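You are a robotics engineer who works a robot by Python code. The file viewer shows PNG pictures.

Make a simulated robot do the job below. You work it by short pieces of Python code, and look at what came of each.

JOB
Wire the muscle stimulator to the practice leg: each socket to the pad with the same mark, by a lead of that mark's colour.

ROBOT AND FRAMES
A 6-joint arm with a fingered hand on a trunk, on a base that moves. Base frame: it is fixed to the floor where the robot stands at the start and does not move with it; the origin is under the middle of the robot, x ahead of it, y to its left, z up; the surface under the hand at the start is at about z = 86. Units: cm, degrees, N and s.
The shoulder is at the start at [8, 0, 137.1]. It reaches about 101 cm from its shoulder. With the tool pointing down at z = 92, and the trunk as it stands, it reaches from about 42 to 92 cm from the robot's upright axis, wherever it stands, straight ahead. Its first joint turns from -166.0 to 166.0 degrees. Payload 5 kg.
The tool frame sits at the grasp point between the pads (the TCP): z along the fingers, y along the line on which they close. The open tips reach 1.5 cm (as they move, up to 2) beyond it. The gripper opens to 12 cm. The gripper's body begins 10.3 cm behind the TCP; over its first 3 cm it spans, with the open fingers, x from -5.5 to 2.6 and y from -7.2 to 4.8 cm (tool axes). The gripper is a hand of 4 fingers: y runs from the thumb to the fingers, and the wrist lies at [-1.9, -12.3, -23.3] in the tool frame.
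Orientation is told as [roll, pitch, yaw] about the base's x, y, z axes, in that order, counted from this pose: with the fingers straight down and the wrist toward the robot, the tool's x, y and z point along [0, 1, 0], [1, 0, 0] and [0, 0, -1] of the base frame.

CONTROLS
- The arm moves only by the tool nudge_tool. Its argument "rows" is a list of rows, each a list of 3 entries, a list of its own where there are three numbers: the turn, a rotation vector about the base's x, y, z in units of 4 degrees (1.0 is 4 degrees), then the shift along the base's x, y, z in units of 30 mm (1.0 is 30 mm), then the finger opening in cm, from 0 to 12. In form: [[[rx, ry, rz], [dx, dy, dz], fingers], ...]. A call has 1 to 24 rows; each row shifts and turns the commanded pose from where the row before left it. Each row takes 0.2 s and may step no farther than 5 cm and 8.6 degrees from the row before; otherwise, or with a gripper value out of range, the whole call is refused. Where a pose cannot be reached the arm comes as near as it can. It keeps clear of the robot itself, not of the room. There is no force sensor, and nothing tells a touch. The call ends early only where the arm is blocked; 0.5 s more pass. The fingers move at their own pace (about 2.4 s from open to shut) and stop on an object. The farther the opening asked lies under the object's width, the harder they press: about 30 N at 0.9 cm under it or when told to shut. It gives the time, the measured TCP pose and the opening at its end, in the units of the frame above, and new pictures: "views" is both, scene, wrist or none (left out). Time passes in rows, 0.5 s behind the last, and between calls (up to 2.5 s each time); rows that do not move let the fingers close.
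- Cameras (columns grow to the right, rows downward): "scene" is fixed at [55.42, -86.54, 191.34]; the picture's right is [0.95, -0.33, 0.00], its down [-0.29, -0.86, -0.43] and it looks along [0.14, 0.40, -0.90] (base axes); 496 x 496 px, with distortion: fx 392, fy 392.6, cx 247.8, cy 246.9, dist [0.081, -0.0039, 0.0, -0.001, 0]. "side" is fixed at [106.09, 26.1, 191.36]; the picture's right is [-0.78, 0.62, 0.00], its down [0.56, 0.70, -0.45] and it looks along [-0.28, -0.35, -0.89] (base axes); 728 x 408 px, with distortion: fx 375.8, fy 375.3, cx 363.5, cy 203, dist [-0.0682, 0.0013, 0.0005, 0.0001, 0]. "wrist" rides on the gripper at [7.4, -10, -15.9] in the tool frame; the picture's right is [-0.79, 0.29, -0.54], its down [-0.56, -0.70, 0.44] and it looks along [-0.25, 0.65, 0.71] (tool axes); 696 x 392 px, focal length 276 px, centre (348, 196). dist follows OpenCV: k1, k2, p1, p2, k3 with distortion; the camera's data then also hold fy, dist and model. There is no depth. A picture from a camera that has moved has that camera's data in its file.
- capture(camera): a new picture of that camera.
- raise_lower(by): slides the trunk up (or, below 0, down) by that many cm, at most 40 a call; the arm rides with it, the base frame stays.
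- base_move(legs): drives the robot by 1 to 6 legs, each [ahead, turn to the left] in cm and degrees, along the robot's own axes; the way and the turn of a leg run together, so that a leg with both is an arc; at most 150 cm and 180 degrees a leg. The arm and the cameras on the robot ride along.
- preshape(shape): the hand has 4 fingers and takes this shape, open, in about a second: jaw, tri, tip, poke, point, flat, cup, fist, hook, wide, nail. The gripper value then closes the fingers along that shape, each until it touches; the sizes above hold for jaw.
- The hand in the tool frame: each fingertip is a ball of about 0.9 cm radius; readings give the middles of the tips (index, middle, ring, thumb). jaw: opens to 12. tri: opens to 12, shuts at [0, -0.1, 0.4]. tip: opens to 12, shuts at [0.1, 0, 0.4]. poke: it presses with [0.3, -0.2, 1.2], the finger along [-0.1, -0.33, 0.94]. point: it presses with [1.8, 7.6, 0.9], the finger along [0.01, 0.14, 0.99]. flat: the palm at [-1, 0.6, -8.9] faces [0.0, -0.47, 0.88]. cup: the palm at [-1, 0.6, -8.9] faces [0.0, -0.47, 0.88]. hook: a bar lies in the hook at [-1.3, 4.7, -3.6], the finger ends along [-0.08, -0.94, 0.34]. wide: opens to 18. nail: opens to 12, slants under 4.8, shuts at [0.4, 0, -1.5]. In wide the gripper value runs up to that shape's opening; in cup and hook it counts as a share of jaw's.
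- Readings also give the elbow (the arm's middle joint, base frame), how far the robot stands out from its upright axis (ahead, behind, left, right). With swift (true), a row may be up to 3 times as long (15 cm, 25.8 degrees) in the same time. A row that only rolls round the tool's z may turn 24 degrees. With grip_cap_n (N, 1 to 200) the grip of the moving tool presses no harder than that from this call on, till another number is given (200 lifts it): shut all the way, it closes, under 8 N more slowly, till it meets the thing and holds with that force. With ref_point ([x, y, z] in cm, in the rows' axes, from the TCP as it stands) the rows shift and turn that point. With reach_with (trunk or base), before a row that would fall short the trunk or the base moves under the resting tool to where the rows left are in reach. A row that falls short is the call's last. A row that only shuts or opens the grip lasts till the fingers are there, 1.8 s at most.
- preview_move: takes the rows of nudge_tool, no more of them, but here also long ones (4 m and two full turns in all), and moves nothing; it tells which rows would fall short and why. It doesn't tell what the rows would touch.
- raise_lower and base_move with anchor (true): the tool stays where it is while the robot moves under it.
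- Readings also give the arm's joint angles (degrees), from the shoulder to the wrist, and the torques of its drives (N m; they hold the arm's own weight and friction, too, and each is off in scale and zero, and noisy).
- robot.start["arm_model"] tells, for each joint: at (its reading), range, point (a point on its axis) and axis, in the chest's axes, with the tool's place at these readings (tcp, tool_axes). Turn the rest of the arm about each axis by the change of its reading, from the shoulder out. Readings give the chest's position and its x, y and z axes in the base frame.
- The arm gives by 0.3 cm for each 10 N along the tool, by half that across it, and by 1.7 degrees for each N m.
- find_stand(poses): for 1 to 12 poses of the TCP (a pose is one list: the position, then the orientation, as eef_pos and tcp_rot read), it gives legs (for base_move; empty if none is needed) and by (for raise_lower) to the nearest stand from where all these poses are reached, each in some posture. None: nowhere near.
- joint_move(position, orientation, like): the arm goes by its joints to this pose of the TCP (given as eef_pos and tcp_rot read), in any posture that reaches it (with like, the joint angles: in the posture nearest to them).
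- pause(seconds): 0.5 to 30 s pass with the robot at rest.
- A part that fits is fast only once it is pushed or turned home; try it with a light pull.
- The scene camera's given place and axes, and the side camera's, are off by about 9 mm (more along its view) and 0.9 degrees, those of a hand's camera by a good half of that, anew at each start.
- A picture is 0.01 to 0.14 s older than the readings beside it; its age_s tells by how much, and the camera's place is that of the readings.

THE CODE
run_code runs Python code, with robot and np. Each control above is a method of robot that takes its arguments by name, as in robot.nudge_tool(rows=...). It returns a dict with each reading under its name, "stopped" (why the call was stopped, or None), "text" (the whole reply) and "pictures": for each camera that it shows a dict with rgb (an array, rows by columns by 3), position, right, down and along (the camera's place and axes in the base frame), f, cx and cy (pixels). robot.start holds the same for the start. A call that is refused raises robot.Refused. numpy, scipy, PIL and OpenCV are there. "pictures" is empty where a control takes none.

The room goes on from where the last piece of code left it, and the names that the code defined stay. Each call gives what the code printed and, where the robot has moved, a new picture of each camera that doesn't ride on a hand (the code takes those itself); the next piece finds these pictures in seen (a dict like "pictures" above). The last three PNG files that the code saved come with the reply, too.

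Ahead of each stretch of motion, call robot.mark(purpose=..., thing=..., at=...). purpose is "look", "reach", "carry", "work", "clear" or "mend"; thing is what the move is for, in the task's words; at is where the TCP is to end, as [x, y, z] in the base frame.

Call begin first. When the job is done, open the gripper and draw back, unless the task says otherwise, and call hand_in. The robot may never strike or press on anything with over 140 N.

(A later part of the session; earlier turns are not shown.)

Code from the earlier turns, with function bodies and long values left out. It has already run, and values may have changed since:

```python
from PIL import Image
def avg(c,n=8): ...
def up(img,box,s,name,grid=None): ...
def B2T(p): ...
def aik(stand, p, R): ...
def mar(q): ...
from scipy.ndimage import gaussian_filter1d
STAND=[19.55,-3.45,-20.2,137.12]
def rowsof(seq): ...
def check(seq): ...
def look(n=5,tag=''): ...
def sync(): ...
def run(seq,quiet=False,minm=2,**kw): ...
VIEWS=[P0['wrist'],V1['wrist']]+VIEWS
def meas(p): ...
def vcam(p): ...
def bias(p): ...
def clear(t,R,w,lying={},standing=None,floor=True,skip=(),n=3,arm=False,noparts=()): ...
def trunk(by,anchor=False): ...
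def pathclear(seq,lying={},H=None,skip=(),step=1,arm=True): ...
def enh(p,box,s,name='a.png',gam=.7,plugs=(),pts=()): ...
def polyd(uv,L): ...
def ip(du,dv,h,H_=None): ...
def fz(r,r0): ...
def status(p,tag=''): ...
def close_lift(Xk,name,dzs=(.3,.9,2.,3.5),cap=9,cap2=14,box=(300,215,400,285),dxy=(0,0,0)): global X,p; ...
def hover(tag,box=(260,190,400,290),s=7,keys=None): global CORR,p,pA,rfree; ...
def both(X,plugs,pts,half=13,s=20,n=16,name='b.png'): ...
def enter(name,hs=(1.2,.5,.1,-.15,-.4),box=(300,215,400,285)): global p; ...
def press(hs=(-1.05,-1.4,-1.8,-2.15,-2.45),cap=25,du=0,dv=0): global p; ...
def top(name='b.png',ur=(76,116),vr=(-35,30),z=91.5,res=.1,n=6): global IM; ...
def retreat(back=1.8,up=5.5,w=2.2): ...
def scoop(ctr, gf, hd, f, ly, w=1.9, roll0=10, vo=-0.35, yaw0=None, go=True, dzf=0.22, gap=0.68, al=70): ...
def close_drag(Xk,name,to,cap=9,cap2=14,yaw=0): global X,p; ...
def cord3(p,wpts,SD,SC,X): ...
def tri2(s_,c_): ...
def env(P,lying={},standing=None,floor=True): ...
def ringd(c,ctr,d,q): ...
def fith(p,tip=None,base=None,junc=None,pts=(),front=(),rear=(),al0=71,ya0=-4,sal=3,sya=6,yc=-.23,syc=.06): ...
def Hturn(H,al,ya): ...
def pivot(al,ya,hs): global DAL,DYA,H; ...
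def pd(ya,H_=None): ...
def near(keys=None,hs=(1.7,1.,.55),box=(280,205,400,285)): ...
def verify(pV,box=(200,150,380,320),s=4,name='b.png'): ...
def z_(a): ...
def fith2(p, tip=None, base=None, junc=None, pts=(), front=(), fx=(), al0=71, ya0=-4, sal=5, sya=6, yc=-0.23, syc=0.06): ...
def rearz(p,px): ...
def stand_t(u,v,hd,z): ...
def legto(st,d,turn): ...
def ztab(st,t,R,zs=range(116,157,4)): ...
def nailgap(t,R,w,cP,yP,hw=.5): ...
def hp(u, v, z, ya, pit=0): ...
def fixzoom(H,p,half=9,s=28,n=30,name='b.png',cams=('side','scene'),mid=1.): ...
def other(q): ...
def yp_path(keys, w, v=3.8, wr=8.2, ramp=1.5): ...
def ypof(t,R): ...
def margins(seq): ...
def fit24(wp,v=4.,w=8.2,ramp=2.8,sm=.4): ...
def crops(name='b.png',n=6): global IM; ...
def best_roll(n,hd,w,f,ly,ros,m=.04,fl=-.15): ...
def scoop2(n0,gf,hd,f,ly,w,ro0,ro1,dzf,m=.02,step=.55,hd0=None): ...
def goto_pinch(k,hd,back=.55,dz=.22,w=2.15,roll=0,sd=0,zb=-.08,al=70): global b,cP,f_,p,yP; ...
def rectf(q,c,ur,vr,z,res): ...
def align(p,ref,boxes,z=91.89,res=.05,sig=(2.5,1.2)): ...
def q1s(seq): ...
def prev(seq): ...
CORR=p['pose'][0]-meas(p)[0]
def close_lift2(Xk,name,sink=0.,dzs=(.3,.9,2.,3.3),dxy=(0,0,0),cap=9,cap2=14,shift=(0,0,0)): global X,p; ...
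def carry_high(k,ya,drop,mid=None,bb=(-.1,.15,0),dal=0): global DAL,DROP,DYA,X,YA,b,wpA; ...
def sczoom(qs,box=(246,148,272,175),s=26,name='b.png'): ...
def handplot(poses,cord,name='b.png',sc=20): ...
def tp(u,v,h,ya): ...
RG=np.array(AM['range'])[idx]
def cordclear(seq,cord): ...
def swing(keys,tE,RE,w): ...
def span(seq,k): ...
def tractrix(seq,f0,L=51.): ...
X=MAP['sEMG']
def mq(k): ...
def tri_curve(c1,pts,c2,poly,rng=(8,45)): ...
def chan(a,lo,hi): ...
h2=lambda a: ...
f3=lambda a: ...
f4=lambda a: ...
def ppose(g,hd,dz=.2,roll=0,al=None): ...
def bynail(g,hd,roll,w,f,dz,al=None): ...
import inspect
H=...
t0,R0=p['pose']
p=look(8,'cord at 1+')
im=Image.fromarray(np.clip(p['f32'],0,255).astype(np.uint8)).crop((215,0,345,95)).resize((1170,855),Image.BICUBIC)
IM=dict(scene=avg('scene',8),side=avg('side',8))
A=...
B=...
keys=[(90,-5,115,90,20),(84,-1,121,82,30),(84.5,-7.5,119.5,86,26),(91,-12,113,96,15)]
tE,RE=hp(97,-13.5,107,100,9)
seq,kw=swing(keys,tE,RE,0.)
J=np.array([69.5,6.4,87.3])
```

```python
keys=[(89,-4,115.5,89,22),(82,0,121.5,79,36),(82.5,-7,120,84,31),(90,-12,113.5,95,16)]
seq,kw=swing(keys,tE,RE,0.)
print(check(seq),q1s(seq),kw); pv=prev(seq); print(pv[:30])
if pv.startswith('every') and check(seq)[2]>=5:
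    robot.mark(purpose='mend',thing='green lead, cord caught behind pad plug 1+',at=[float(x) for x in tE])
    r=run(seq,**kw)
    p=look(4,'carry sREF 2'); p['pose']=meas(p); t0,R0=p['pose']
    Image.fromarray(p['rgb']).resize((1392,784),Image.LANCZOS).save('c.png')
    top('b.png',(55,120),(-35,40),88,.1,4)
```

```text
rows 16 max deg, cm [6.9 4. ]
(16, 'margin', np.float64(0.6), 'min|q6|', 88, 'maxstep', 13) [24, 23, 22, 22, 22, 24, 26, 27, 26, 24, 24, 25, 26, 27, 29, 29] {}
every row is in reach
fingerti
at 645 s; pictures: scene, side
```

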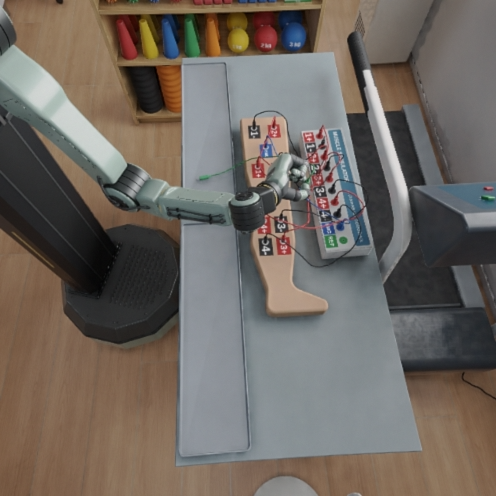

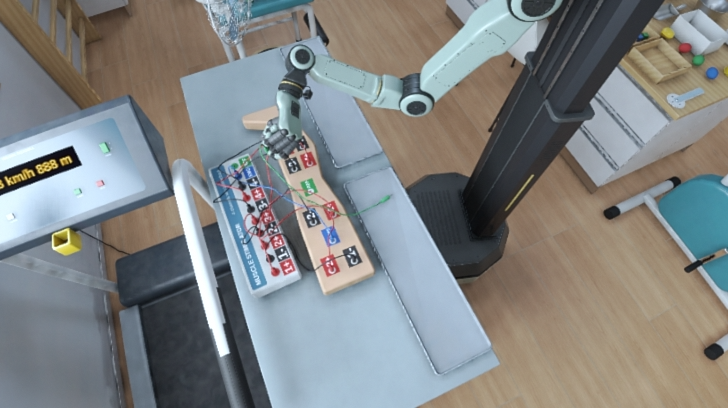

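```python
for ya in (75,85,95,105):
    print(ya,[(pit,round(mar(aik(STAND,*hp(82,0,121,ya,pit))))) for pit in (-10,0,10,20,30,40)], aik(STAND,*hp(82,0,121,ya,10)).round())
print(RG)
```

```text
75 [(-10, 5), (0, 3), (10, 4), (20, 6), (30, 5), (40, -2)] [ -5.  10. 143.  36. -89. -84.]
85 [(-10, 8), (0, 7), (10, 8), (20, 10), (30, 4), (40, -4)] [  0.  12. 139.  49. -93. -91.]
95 [(-10, 14), (0, 13), (10, 13), (20, 9), (30, 1), (40, -6)] [  4.  15. 134.  61. -97. -96.]
105 [(-10, 20), (0, 19), (10, 13), (20, 5), (30, -2), (40, -9)] [   6.   19.  128.   70. -102. -102.]
[[-164.  164.]
 [ -66.  124.]
 [   2.  147.]
 [-164.  164.]
 [-115.  115.]
 [-172.  172.]]
at 645 s; pictures: none, as the robot has not moved
```

```python
keys=[(89,-4,115.5,97,11),(82,0,121.5,97,11),(82.5,-7,120,98,11),(90,-12,113.5,99,10)]
seq,kw=swing(keys,tE,RE,0.)
print(check(seq),q1s(seq),kw); pv=prev(seq); print(pv[:30])
if pv.startswith('every') and check(seq)[2]>=5:
    robot.mark(purpose='mend',thing='green lead, cord caught behind pad plug 1+',at=[float(x) for x in tE])
    r=run(seq,**kw)
    p=look(4,'carry sREF 2'); p['pose']=meas(p); t0,R0=p['pose']
    Image.fromarray(p['rgb']).resize((1392,784),Image.LANCZOS).save('c.png')
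    top('b.png',(55,120),(-35,40),88,.1,4)
```

```text
rows 16 max deg, cm [0.6 4. ]
(16, 'margin', np.float64(13.4), 'min|q6|', 88, 'maxstep', 8) [24, 23, 22, 20, 19, 18, 18, 18, 19, 20, 22, 24, 26, 27, 29, 29] {}
every row is in reach
fingerti
t 649.0 tab [ 98.46 -13.2  106.52] err [-0.09 -0.06 -0.06] [-0.13 -0.14  0.22] w 0.27 tips [0.53, 0.96, -1.38] [0.32, -1.52, -1.58] trunk 143.74
at 649 s; pictures: scene, side, c.png, b.png
```

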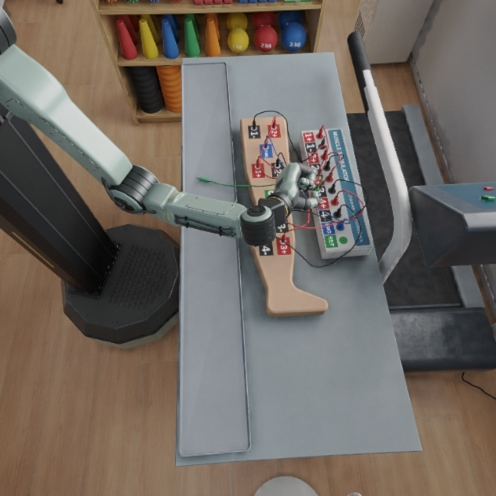

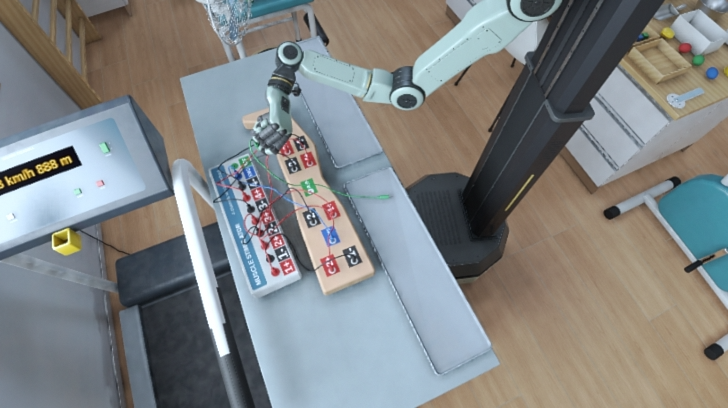

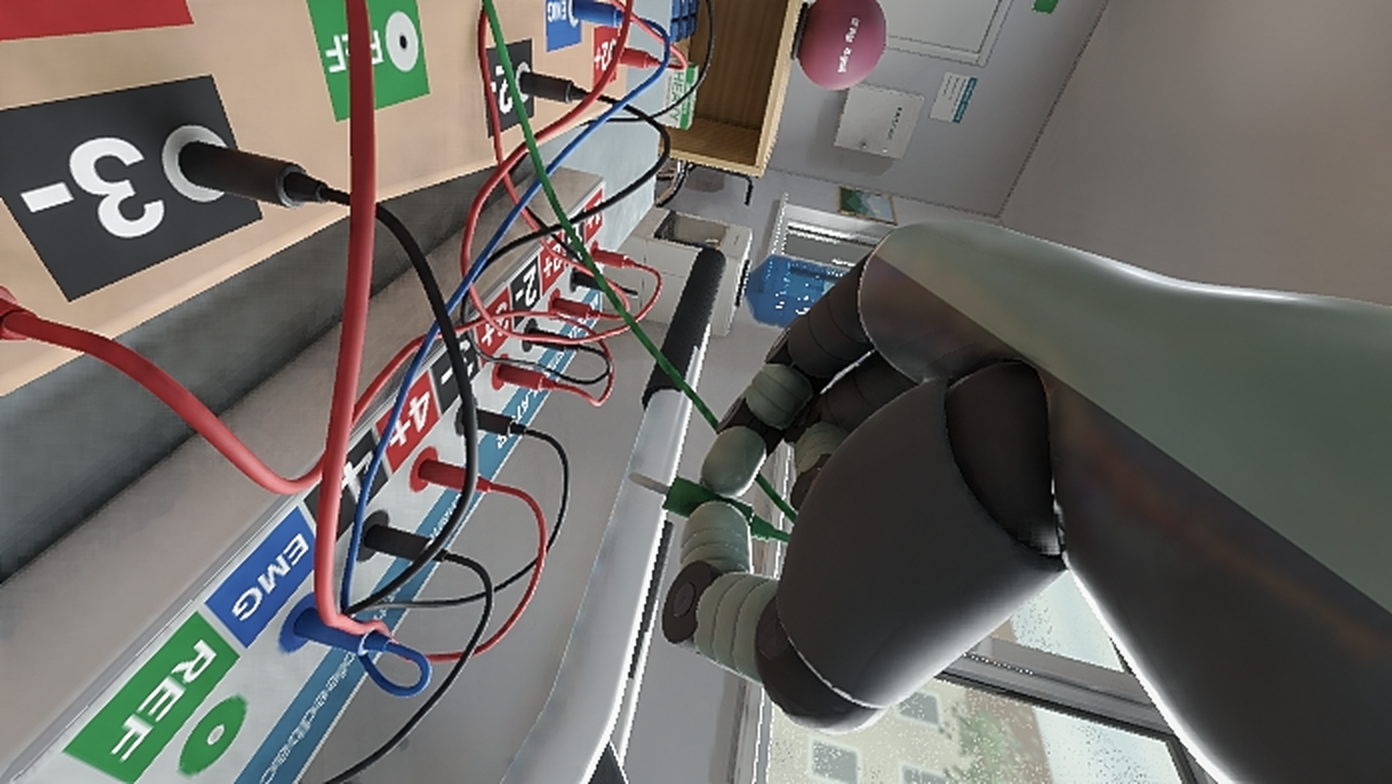

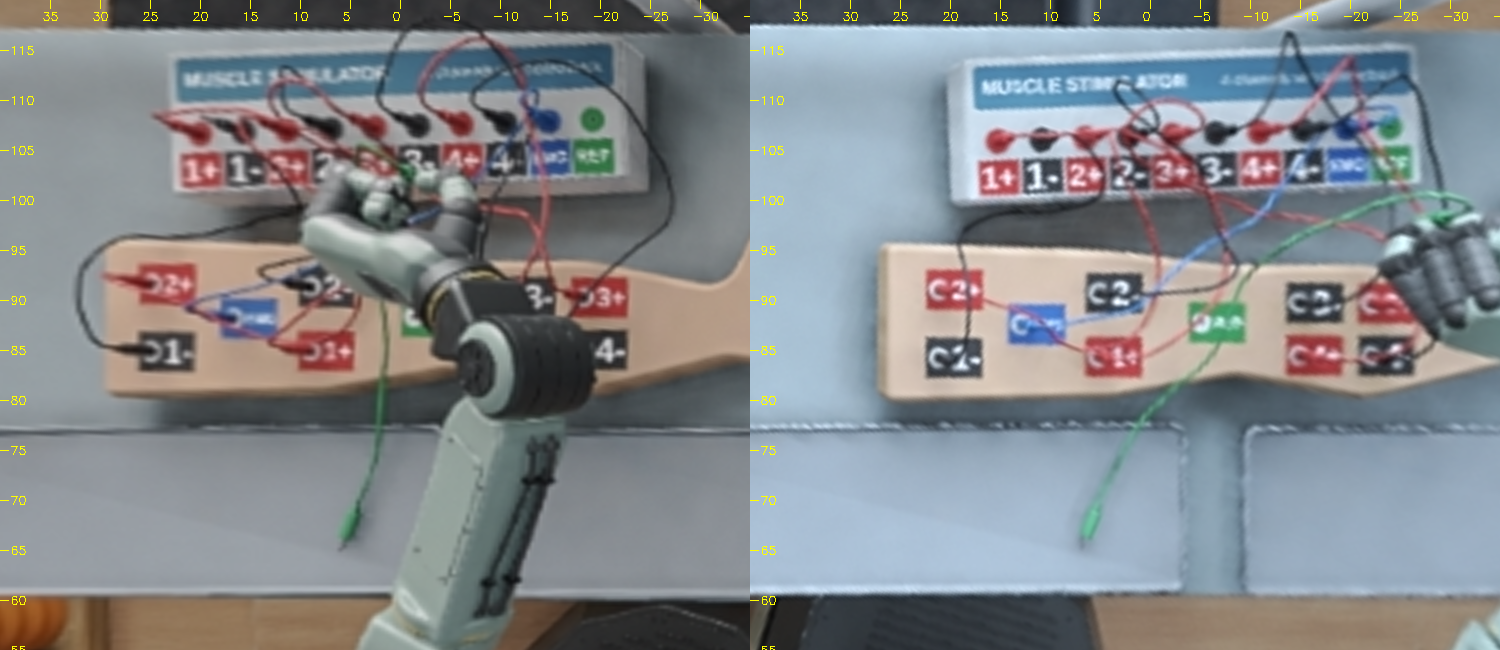

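```python
b=(np.zeros(3),np.eye(3))
st0=STAND[3]; STAND[3]=123.
for YA in (100,104,108,111):
  for DAL in (0,3,6):
    t,R,_=ip(0,0,-1.4); print(YA,DAL,clear(t,R,0.3,{},n=4,arm=True),round(mar(aik(STAND,t,R))))
STAND[3]=st0
```

```text
100 0 [(0.08, 'leg', 'cam'), (0.42, 'sEMG', 'idx1'), (0.64, 'stim', 'idx1'), (3.57, 's4-', 'idx2')] 24
100 3 [(0.28, 'sEMG', 'idx1'), (0.67, 'stim', 'idx1'), (1.01, 'leg', 'cam'), (3.42, 's4-', 'idx2')] 26
100 6 [(0.13, 'sEMG', 'idx1'), (0.69, 'stim', 'idx1'), (1.94, 'leg', 'cam'), (3.26, 's4-', 'idx2')] 27
104 0 [(0.08, 'leg', 'cam'), (0.64, 'stim', 'idx1'), (0.65, 'sEMG', 'idx1'), (3.94, 's4-', 'idx2')] 19
104 3 [(0.5, 'sEMG', 'idx1'), (0.67, 'stim', 'idx1'), (1.01, 'leg', 'cam'), (3.79, 's4-', 'idx2')] 22
104 6 [(0.35, 'sEMG', 'idx1'), (0.69, 'stim', 'idx1'), (1.94, 'leg', 'cam'), (3.63, 's4-', 'idx2')] 24
108 0 [(0.08, 'leg', 'cam'), (0.64, 'stim', 'idx1'), (0.89, 'sEMG', 'idx1'), (4.26, 's4-', 'idx2')] 14
108 3 [(0.67, 'stim', 'idx1'), (0.73, 'sEMG', 'idx1'), (1.01, 'leg', 'cam'), (4.12, 's4-', 'idx2')] 16
108 6 [(0.58, 'sEMG', 'idx1'), (0.69, 'stim', 'idx1'), (1.94, 'leg', 'cam'), (3.97, 's4-', 'idx2')] 18
111 0 [(0.08, 'leg', 'cam'), (0.64, 'stim', 'idx1'), (1.07, 'sEMG', 'idx1'), (4.49, 's4-', 'idx2')] 9
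111 3 [(0.67, 'stim', 'idx1'), (0.91, 'sEMG', 'idx1'), (1.01, 'leg', 'cam'), (4.35, 's4-', 'idx2')] 11
111 6 [(0.69, 'stim', 'idx1'), (0.75, 'sEMG', 'idx1'), (1.94, 'leg', 'cam'), (4.21, 's4-', 'idx2')] 13
at 649 s; pictures: none, as the robot has not moved
```

```python
YA,DAL,DYA=107,3,0
robot.mark(purpose='carry',thing='green lead, plug for socket REF',at=[float(x) for x in ip(0,0,2.2)[0]])
r=trunk(-20.7,anchor=True)
keys=[(102.5,-18,103,104,7)]
seq,kw=swing(keys,*ip(0,0,2.2)[:2],0.)
print(check(seq),pathclear(seq,{}),kw); pv=prev(seq); print(pv[:30])
if pv.startswith('every') and check(seq)[2]>=5 and not r['stopped']:
    r=run(seq,**kw)
    hover('hover sREF'); fixzoom(H,p)
    Image.fromarray(p['rgb']).resize((1392,784),Image.LANCZOS).save('c.png')
```

```text
t 652.6 trunk 123.41 tab [ 98.65 -13.33 106.63] err [ 0.1  -0.2   0.05] w 0.28 None
rows 7 max deg, cm [2.6 3.8]
(7, 'margin', np.float64(16.9), 'min|q6|', 93, 'maxstep', 12) ((1.72, 'sEMG', 'idx1'), 6) {}
every row is in reach
fingerti
t 654.5 tab [107.85 -20.49  96.85] err [ 0.08 -0.02  0.  ] [ 0.28 -0.15  0.1 ] w 0.26 tips [0.53, 0.96, -1.38] [0.27, -1.43, -1.55] trunk 123.42
   s3- [344.4  141.21] [-0.06 -0.66] r 1.14 n 42 rms 0.031 con 98
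   s4+ [334.29 155.37] [-0.05 -0.59] r 1.16 n 42 rms 0.031 con 98
   sEMG [304.61 197.13] [-0.02 -0.44] r 1.18 n 41 rms 0.015 con 93
   sREF [281.44 229.66] [-0.01 -0.37] r 1.17 n 48 rms 0.013 con 113
pnp ['sREF'] [-0.1   0.24  0.04] res 0.2
tip-hole [-0.07  0.18  2.3 ] bias [-0.08  0.17  0.1 ]
at 655 s; pictures: scene, side, a.png, b.png, c.png
```

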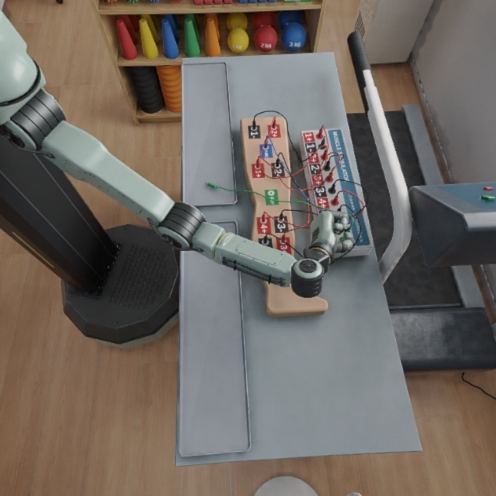

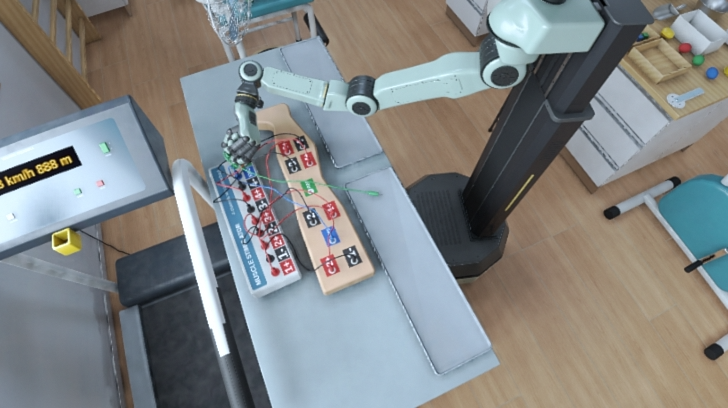

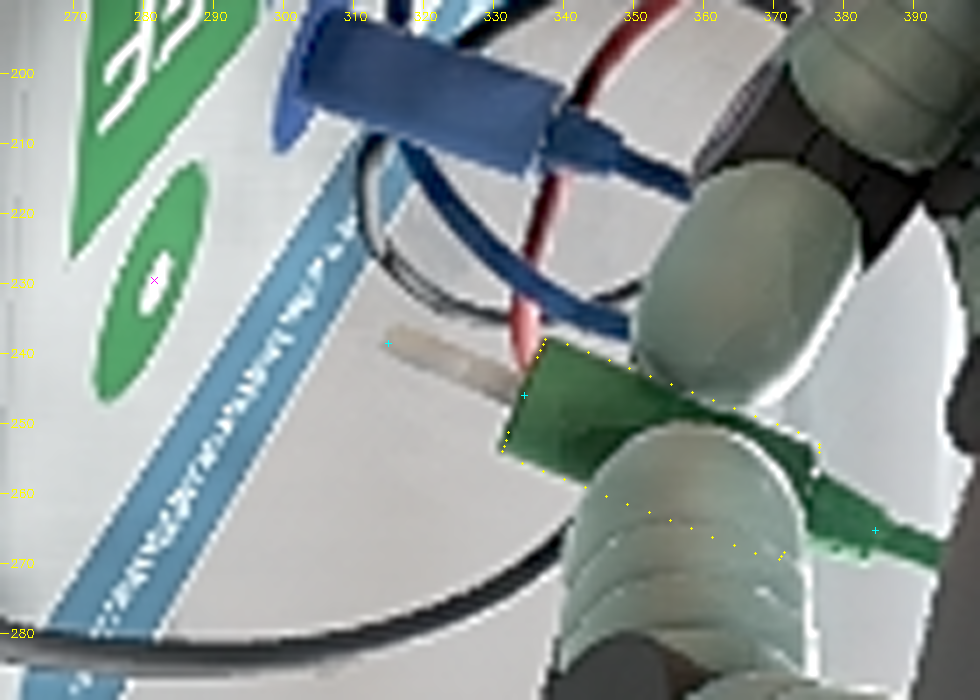

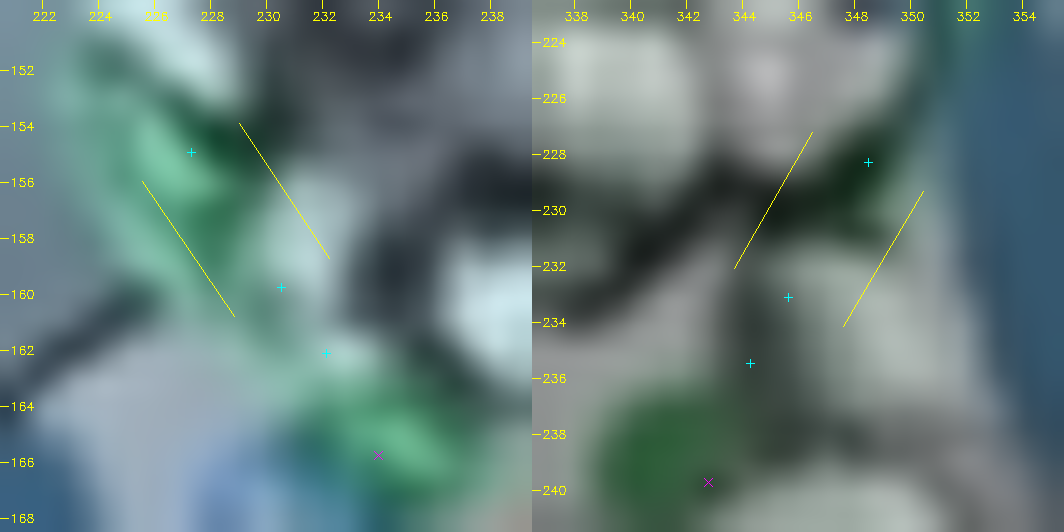

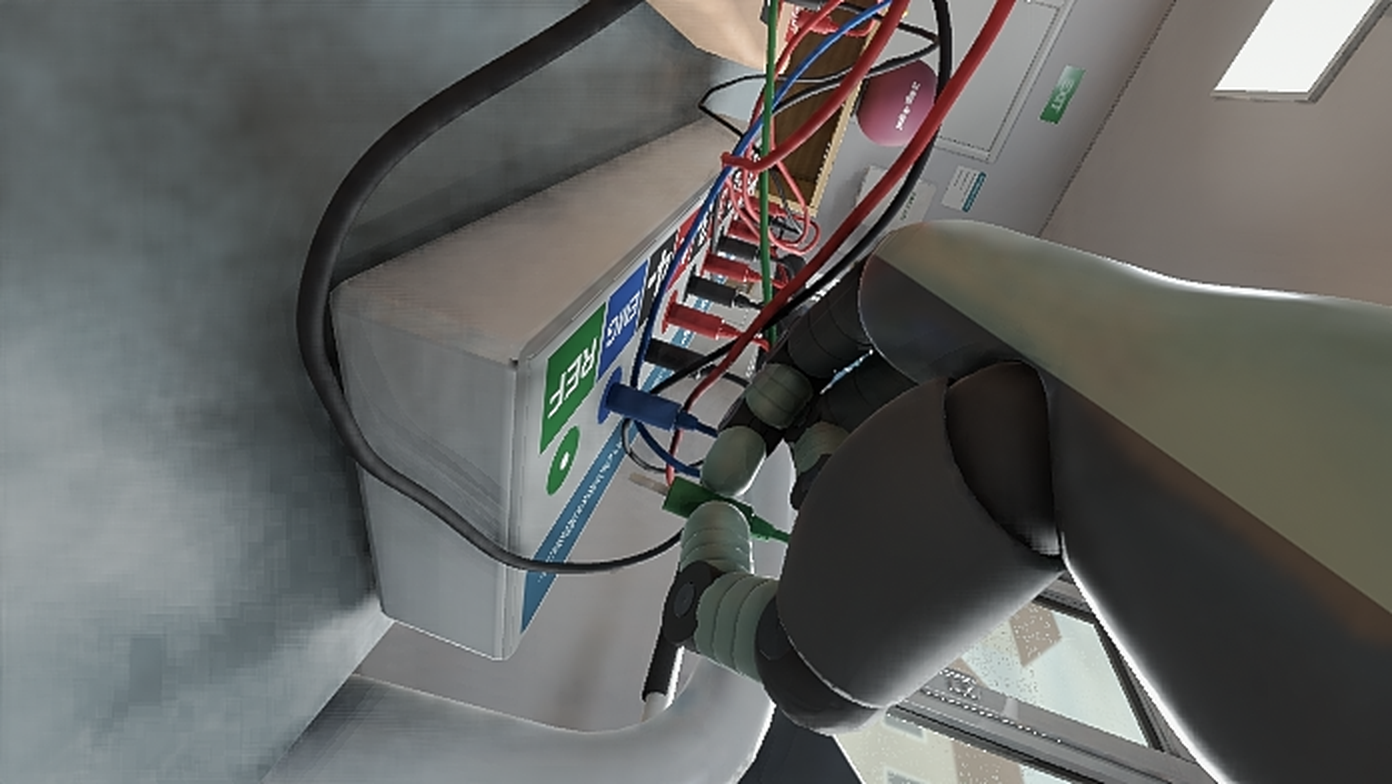

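```python
t0,R0=p['pose']
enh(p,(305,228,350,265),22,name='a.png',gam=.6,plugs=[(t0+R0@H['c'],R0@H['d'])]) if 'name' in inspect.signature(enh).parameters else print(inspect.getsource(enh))
enh(p,(355,240,400,277),22,name='b.png',gam=.6,plugs=[(t0+R0@H['c'],R0@H['d'])]) if 'name' in inspect.signature(enh).parameters else None
```

```text
at 655 s; pictures: a.png, b.png
```

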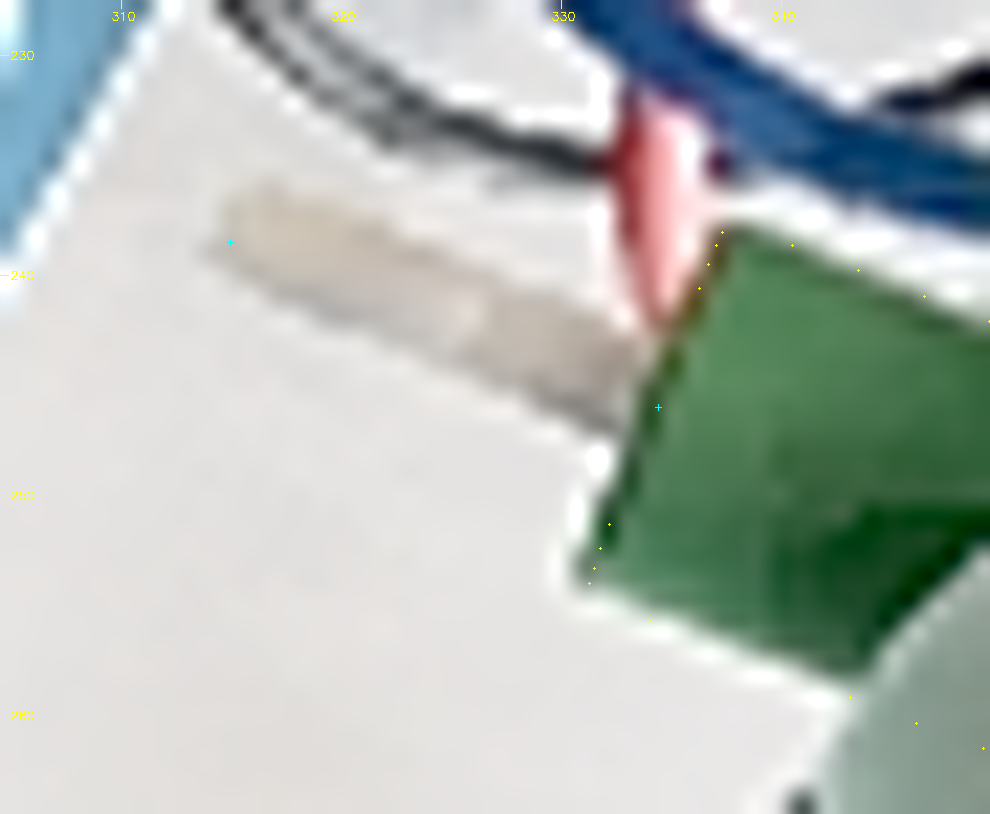

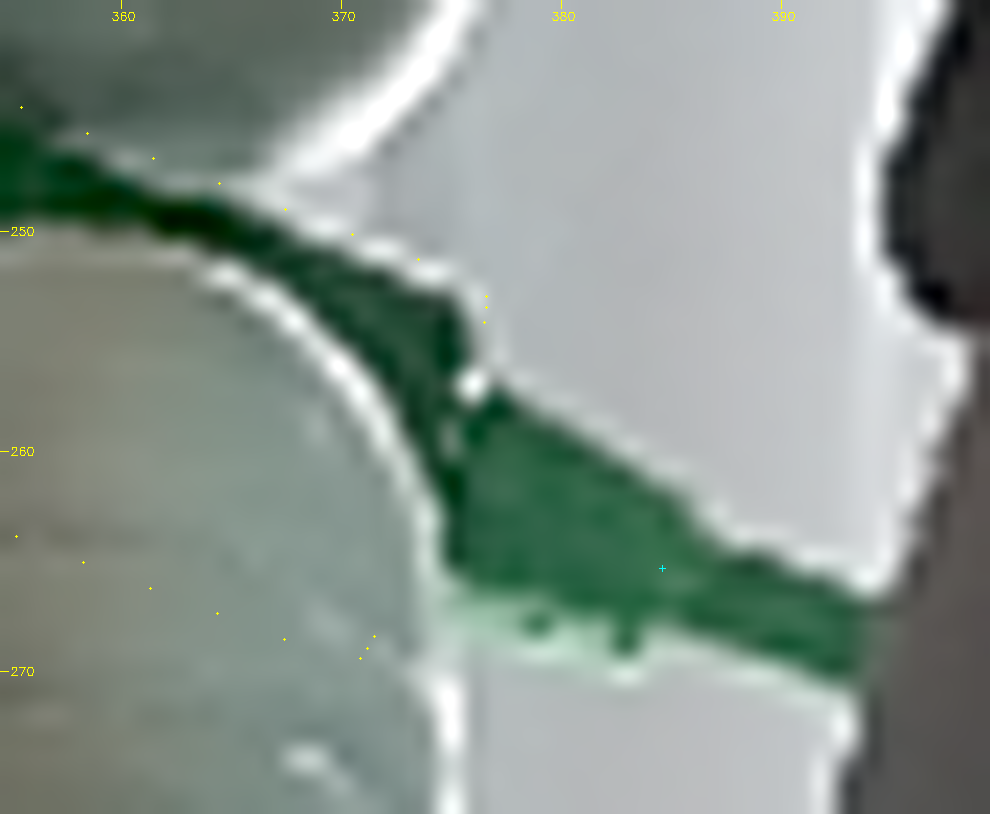

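```python
H=fith2(p,tip=(314.4,238.0),base=(333.8,245.7),junc=(385.0,265.5),pts=[(340,238.7),(345,240.8),(349,242.4),(368,250.2),(374,252.6),(333,254.8),(338,256.7),(342,258.3)],al0=66,yc=-.28,fx=[('scene',-2.15,0,349.3,.6),('side',-1.6,0,226.7,.8)])
DAL=max(0,H['al']-64.3); print(DAL)
b=bias(p); print(B2T(b[0]))
t,R,_=ip(0,0,-1.4); print(clear(t,R,.3,{},n=3))
```

```text
in hand [ 0.39 -0.25 -0.65 65.8   2.45] sd [0.04 0.06 0.1  3.61 2.22] tip [ 2.9  -0.13  0.48] worst 2.5 back 0.35 off 0.80 tip-hole [0.08 0.4  2.23] dir [-0.04  0.04 -1.  ] [-0.4 -0.6 -0.5 -0.7 -0.6  1.1  1.6  1.8 -2.5  0.7  0.9 -0.3 -0.2 -0.1  0.5  0.1  0.3 -0.   1.1]
1.5046817813347388
[-0.08  0.17  0.1 ]
[(0.58, 'stim', 'idx1'), (0.93, 'sEMG', 'idx1'), (1.52, 'leg', 'cam')]
at 655 s; pictures: none, as the robot has not moved
```

```python
kwf=dict(tip=(314.4,238.0),base=(333.8,245.7),junc=(385.0,265.5),pts=[(340,238.7),(345,240.8),(349,242.4),(368,250.2),(374,252.6),(333,254.8),(338,256.7),(342,258.3)])
for al in (60,64,68,72,76):
    Hx=fith2(p,**kwf,al0=al,sal=.1,yc=-.27,syc=.03)
```

```text
in hand [ 0.41 -0.22 -0.59 60.    5.94] sd [0.03 0.03 0.05 0.1  0.49] tip [2.78 0.06 0.77] worst 3.1 back 0.47 off 0.80 tip-hole [0.33 0.68 2.22] dir [ 0.04  0.12 -0.99] [-0.3 -0.5 -0.4 -0.7 -0.5  0.6  1.3  1.6 -3.1  0.6  2.3 -0.1 -0.4 -0.3  0.1  0.   1.7]
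in hand [ 0.4  -0.24 -0.63 64.    3.54] sd [0.03 0.03 0.05 0.1  0.5 ] tip [ 2.87 -0.07  0.57] worst 2.6 back 0.38 off 0.80 tip-hole [0.15 0.48 2.23] dir [-0.01  0.06 -1.  ] [-0.4 -0.6 -0.5 -0.7 -0.5  1.   1.5  1.7 -2.6  0.7  1.2 -0.3 -0.3 -0.1  0.2  0.   1.3]
in hand [ 0.39 -0.26 -0.66 68.    1.18] sd [0.03 0.03 0.05 0.1  0.49] tip [ 2.94 -0.2   0.37] worst 2.6 back 0.31 off 0.80 tip-hole [-0.01  0.3   2.25] dir [-0.07  0.   -1.  ] [-0.5 -0.7 -0.5 -0.6 -0.5  1.2  1.7  1.9 -2.6  0.7  0.7 -0.4 -0.   0.   0.3 -0.   0.9]
in hand [ 0.39 -0.27 -0.68 72.   -1.15] sd [0.03 0.03 0.05 0.1  0.48] tip [ 3.01 -0.32  0.17] worst 3.1 back 0.25 off 0.80 tip-hole [-0.18  0.12  2.27] dir [-0.12 -0.06 -0.99] [-0.6 -0.8 -0.6 -0.5 -0.3  1.5  1.9  2.  -3.1  0.5  0.4 -0.5  0.2  0.1  0.3 -0.   0.5]
in hand [ 0.4  -0.27 -0.69 76.   -3.43] sd [0.03 0.03 0.05 0.1  0.46] tip [ 3.06 -0.44 -0.03] worst 4.1 back 0.21 off 0.81 tip-hole [-0.33 -0.05  2.3 ] dir [-0.17 -0.11 -0.98] [-0.8 -0.9 -0.7 -0.4 -0.1  1.7  2.1  2.1 -4.1  0.1  0.4 -0.5  0.4  0.2  0.3 -0.   0.1]
at 655 s; pictures: none, as the robot has not moved
```

```python
H=fith2(p,**kwf,al0=67.3,sal=.5,yc=-.28,syc=.03)
DAL=2.5; DYA=0
seq=[ip(0,.05,1.5),ip(0,.05,.8),ip(0,.05,.4)]
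print(check(seq),[np.round(np.r_[np.linalg.norm(a)*4,np.linalg.norm(c)*3],2) for a,c,_ in rowsof(seq)])
r=run(seq)
hover('low sREF',box=(280,205,360,270),s=13,keys=['sREF']); fixzoom(H,p)
```

```text
in hand [ 0.4  -0.26 -0.67 67.29  1.6 ] sd [0.03 0.03 0.05 0.5  0.57] tip [ 2.93 -0.19  0.39] worst 2.5 back 0.32 off 0.78 tip-hole [0.   0.32 2.24] dir [-0.06  0.01 -1.  ] [-0.5 -0.7 -0.5 -0.6 -0.5  1.2  1.8  1.9 -2.5  0.8  0.7 -0.4 -0.  -0.   0.3 -0.   0.9]
(3, 'margin', np.float64(19.0), 'min|q6|', 92, 'maxstep', 1) [array([1.74, 0.77]), array([0. , 0.7]), array([0. , 0.4])]
t 655.5 tab [107.74 -20.76  94.98] err [ 0.02 -0.1  -0.02] [ 0.09 -0.18  0.14] w 0.29 tips [0.53, 0.96, -1.38] [0.32, -1.51, -1.66] trunk 123.42
   s3- [364.16 146.24] [-0.16 -0.8 ] r 1.10 n 40 rms 0.045 con 82
   s4+ [355.42 160.61] [-0.09 -0.58] r 1.15 n 40 rms 0.034 con 87
   sEMG [329.35 202.85] [-0.07 -0.47] r 1.18 n 42 rms 0.026 con 77
   sREF [309.21 235.55] [-0.05 -0.37] r 1.17 n 48 rms 0.013 con 98
pnp ['sREF'] [-0.1   0.21  0.04] res 0.2
tip-hole [-0.01 -0.04  0.41] bias [-0.09  0.09  0.11]
at 656 s; pictures: scene, side, a.png, b.png
```

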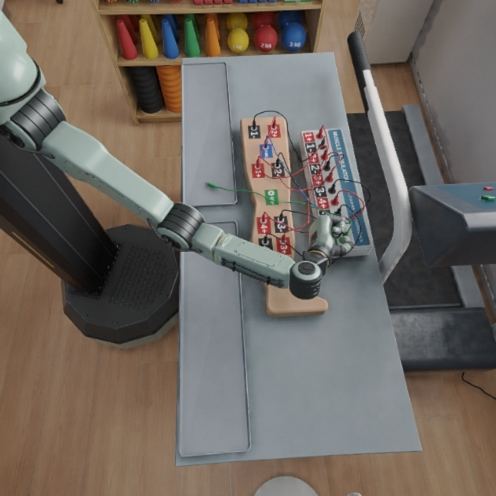

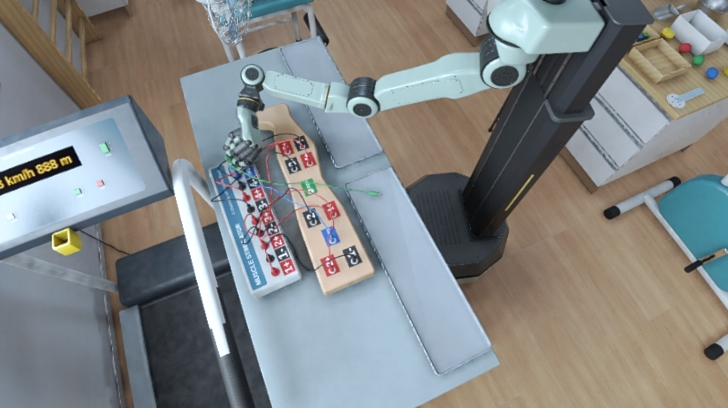

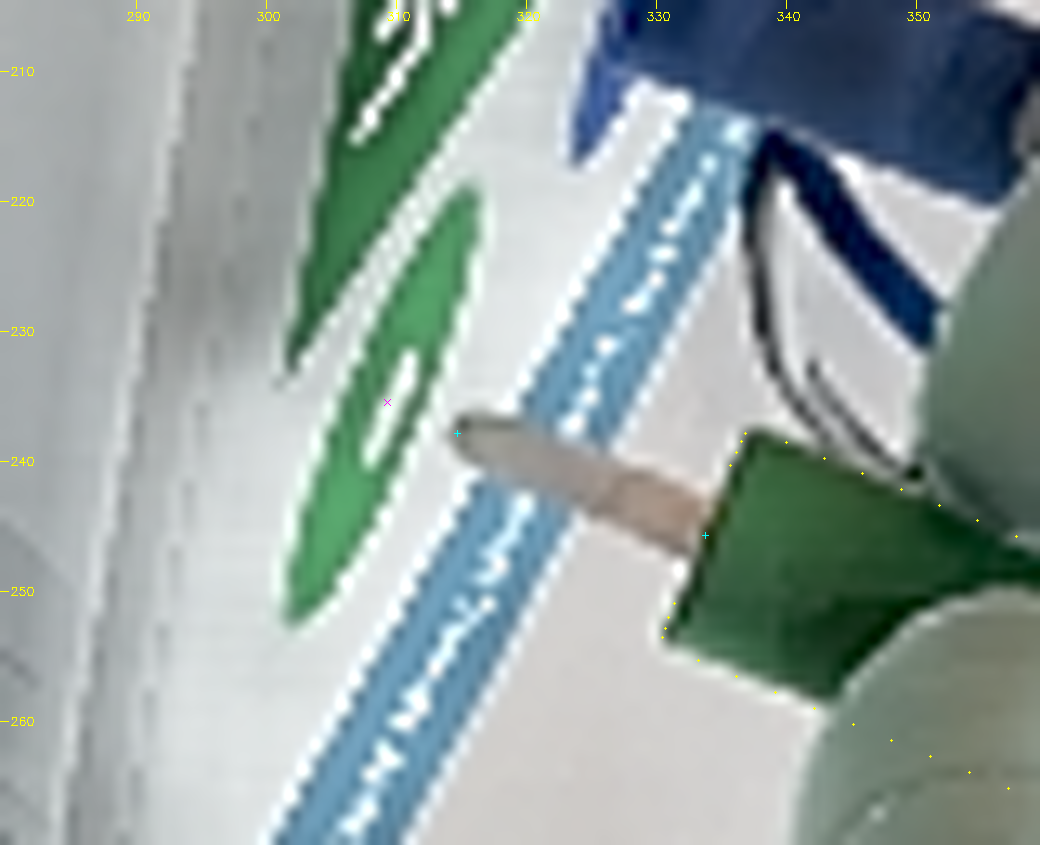

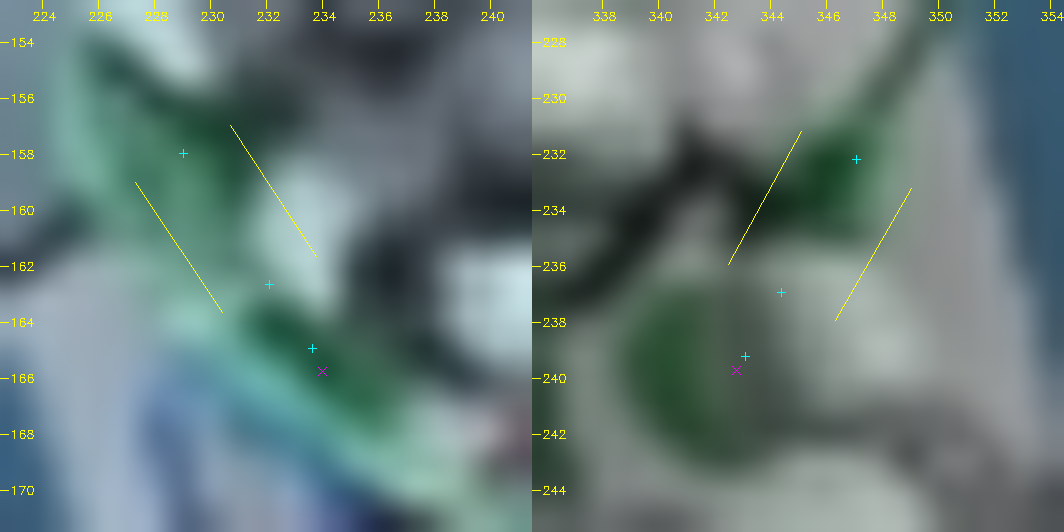

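```python
b=bias(p); pA=p; rfree=p['r']
robot.mark(purpose='work',thing='green lead, plug into socket REF',at=[float(x) for x in ip(0,0,-1.4)[0]])
r=run([ip(0,.03,h) for h in (.15,-.1,-.35,-.55)])
p=look(4,'enter sREF'); t0,R0=status(p,'enter')
enh(p,(295,210,375,275),13,gam=.7,plugs=[(t0+R0@H['c'],R0@H['d'])],pts=[X])
```

```text
t 656.8 tab [107.68 -20.68  94.34] err [-0.06 -0.08  0.29] [-0.16 -0.29  0.21] w 0.2 tips [0.6, 0.81, -1.44] [0.23, -1.37, -1.57] trunk 123.26
enter tip-hole [-0.06  0.06 -0.36] F [-0.1  0.8  4.2] w 0.2 slip [5.3  3.01]
at 657 s; pictures: scene, side, a.png
```

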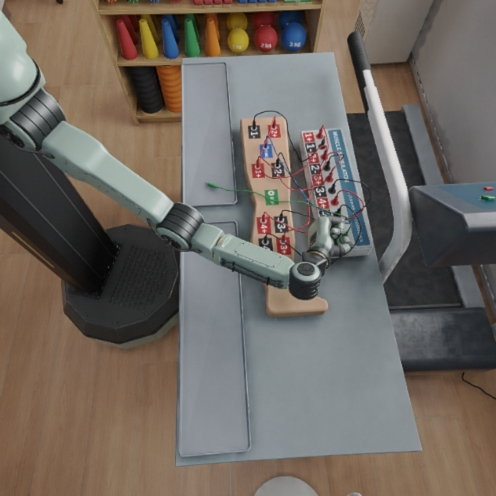

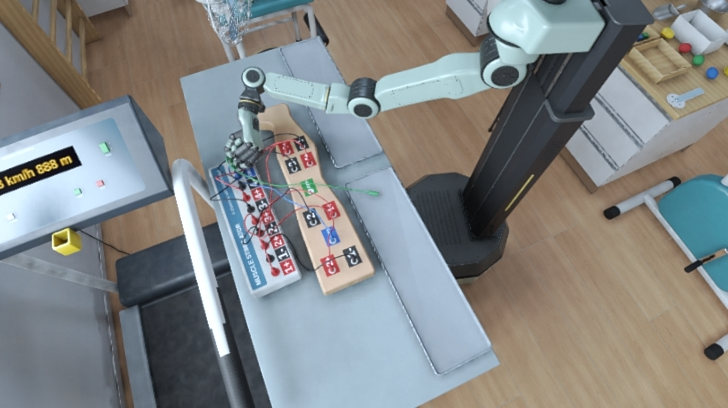

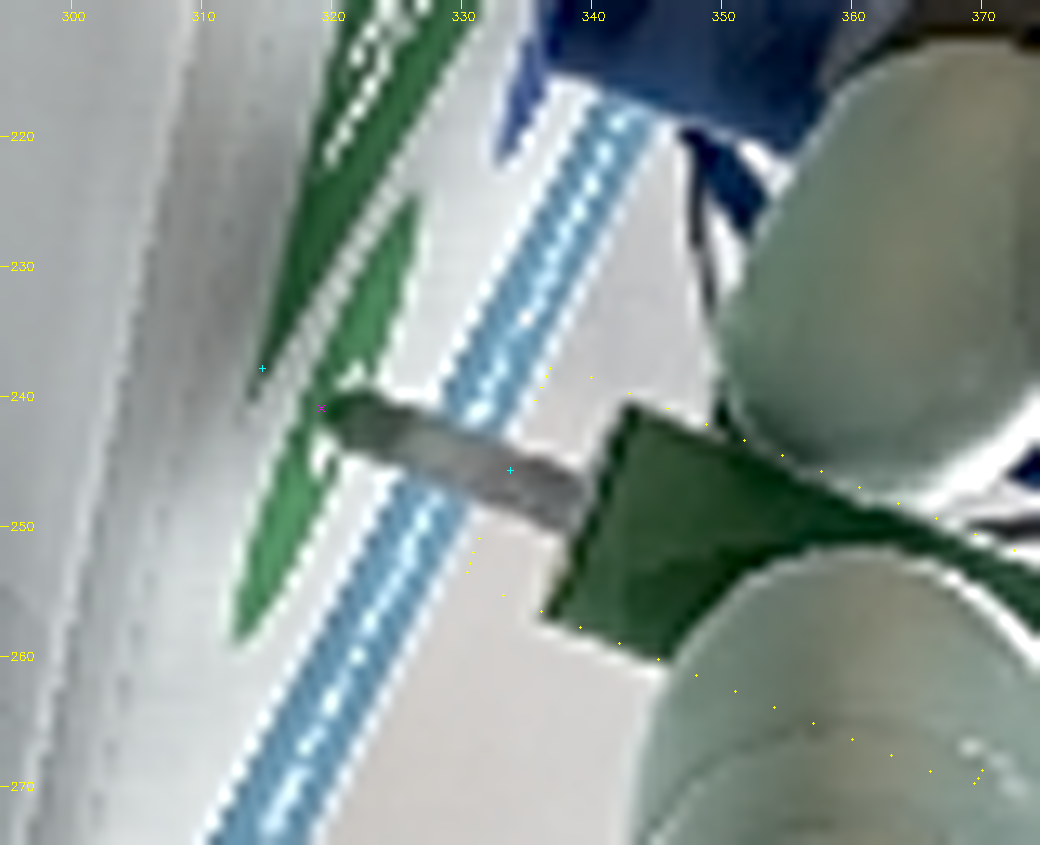

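```python
pC=look(16,'contact sREF'); t0,R0=meas(pC); pC['pose']=(t0+CORR,R0)
enh(pC,(308,220,348,262),24,name='a.png',gam=.8,pts=[X])
enh(pA,(298,215,338,257),24,name='c.png',gam=.8,pts=[X])
Hs=dict(H); Hs['c']=H['c']-.37*H['d']; Hs['tip']=Hs['c']+2.75*H['d']
fixzoom(Hs,pC)
print(B2T(vcam(pC)['t']),B2T(vcam(pA)['t']))
```

```text
[ 94.19 -34.65  94.41] [ 94.23 -34.73  95.18]
at 657 s; pictures: a.png, c.png, b.png
```

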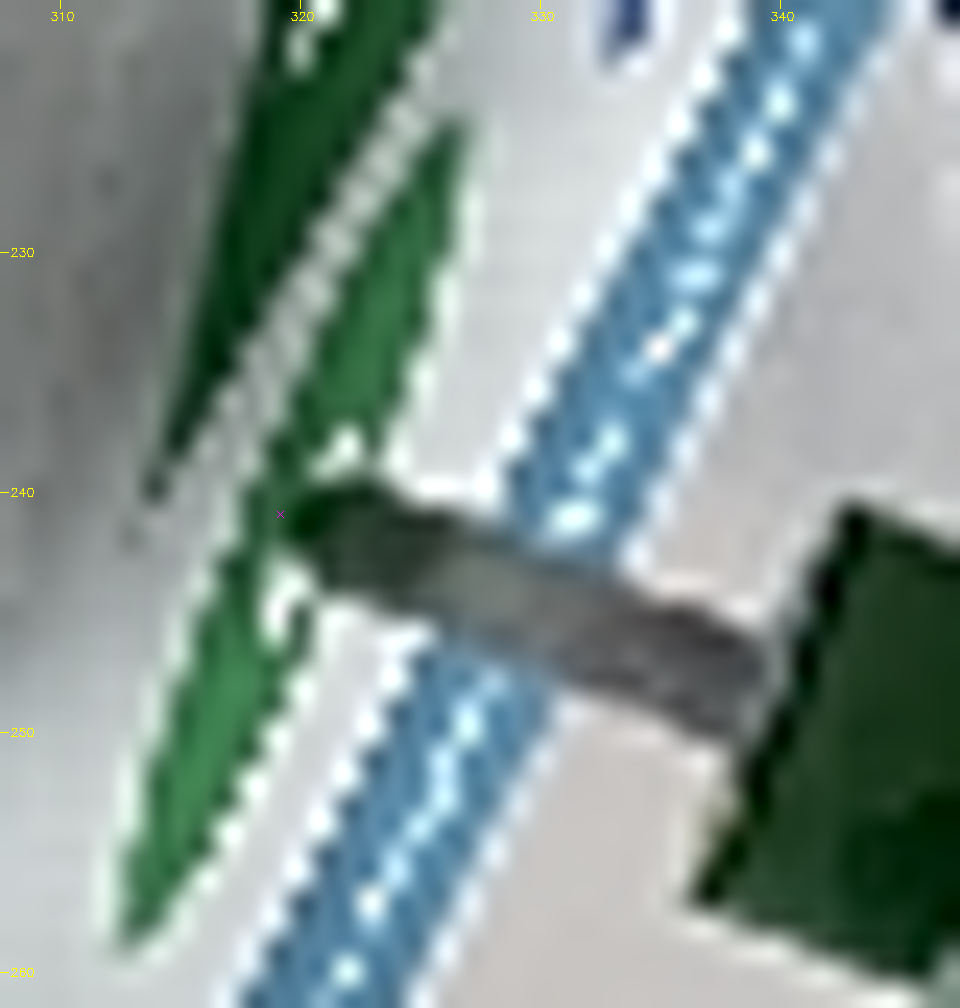

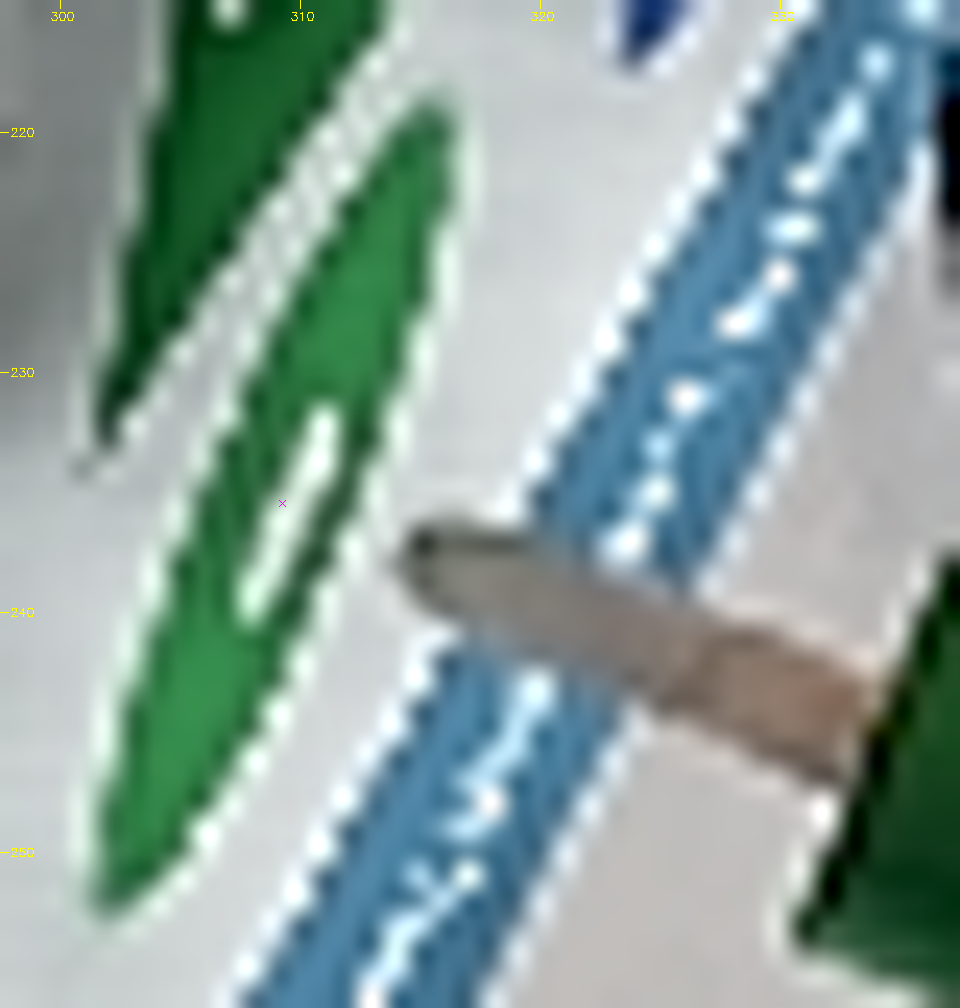

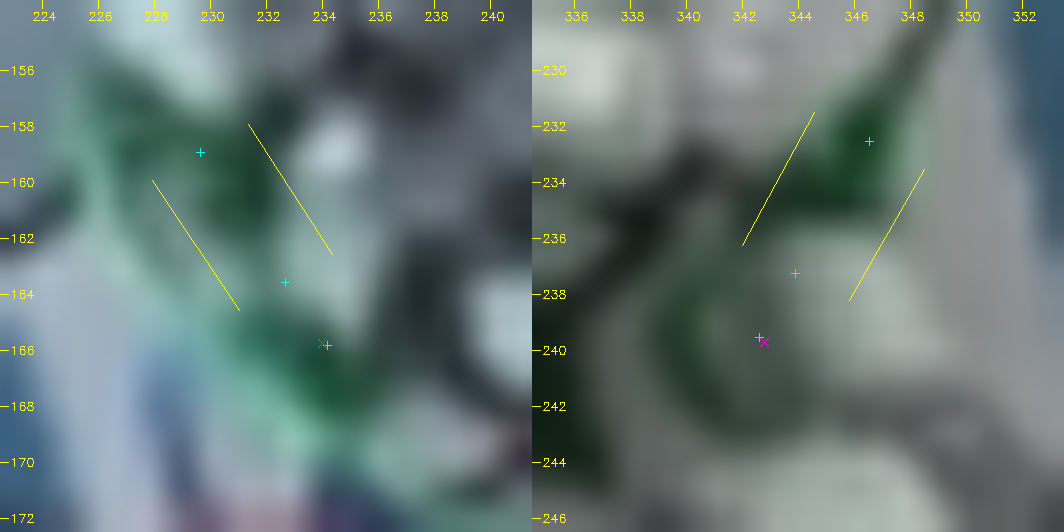

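```python
from scipy.ndimage import map_coordinates
def edgeprof(pp,A,B,ss=np.linspace(.06,.94,23),half=3.):
    g=pp['f32'].astype(float)@[.3,.59,.11]; A=np.array(A);B=np.array(B); e=(B-A)/np.linalg.norm(B-A); n=np.array([-e[1],e[0]])
    if n[0]>0: n=-n
    o=[]
    for s in ss:
        c=A+(B-A)*s; t=np.arange(-half,half,.02); P=c+np.outer(t,n); v=map_coordinates(g,[P[:,1],P[:,0]],order=3)
        gr=np.gradient(gaussian_filter1d(v,15)); m=np.abs(t)<1.8; i=np.argmax(gr*m); w=np.clip(gr-.5*gr[i],0,None)*m; o.append((s,float((w*t).sum()/w.sum()),v[-1]-v[0]))
    return np.array(o)
pH=[v for v in VIEWS if v.get('tag')=='hover sREF'][-1]
pK=[v for v in VIEWS if v.get('tag')=='carry sREF'][-1]; pK2=[v for v in VIEWS if v.get('tag')=='carry sREF 2'][-1]
for nm,pp,A,B in (('low',pA,(337.0,237.5),(330.4,253.9)),('contact',pC,(342.6,240.2),(336.1,257)),('hover',pH,(337.2,237.6),(330.7,254)),('carry',pK,(337.2,237.3),(330.5,254)),('carry2',pK2,(337.2,237.3),(330.5,254))):
    o=edgeprof(pp,A,B); rho=2*o[:,0]-1; m=(np.abs(rho)>.42)&(np.abs(rho)<.86)
    M=np.c_[np.ones(m.sum()),rho[m],np.sqrt(1-rho[m]**2)]; c_=np.linalg.lstsq(M,o[m,1],rcond=None)[0]
    print(nm,o[:,1].round(2),'bulge %.2f'%c_[2])
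```

```text
low [ 0.03 -0.06  0.12  0.23  0.09  0.07  0.31  0.27  0.01 -0.    0.3   0.22  0.01 -0.16  0.06  0.07 -0.05  0.    0.19  0.08 -0.02  0.15  0.27] bulge 0.15
contact [-0.11 -0.11  0.09  0.26  0.24  0.04  0.53  0.52 -0.38 -0.67 -0.82 -0.56 -0.49 -0.55 -0.25  0.27  0.25 -0.44 -0.44  0.1  -0.07 -0.04 -0.02] bulge -0.38
hover [0.25 0.16 0.28 0.39 0.29 0.26 1.55 1.03 0.29 0.32 0.58 0.5  0.3  0.13 0.34 0.35 0.25 0.32 0.52 0.38 0.23 0.28 0.51] bulge 0.48
carry [0.39 0.56 0.71 0.54 0.32 0.32 0.56 0.5  0.46 0.81 0.73 0.47 0.42 0.7  0.46 0.37 0.59 0.69 0.45 0.24 0.26 0.53 0.45] bulge -0.32
carry2 [-0.32 -0.04 -0.19 -0.13  0.1   0.    0.08  0.46  0.3   0.1   0.47  0.39  0.29  0.62  0.48  0.19 -0.02 -0.09  0.12  0.14  0.12  0.37  0.39] bulge -0.41
at 657 s; pictures: none, as the robot has not moved
```

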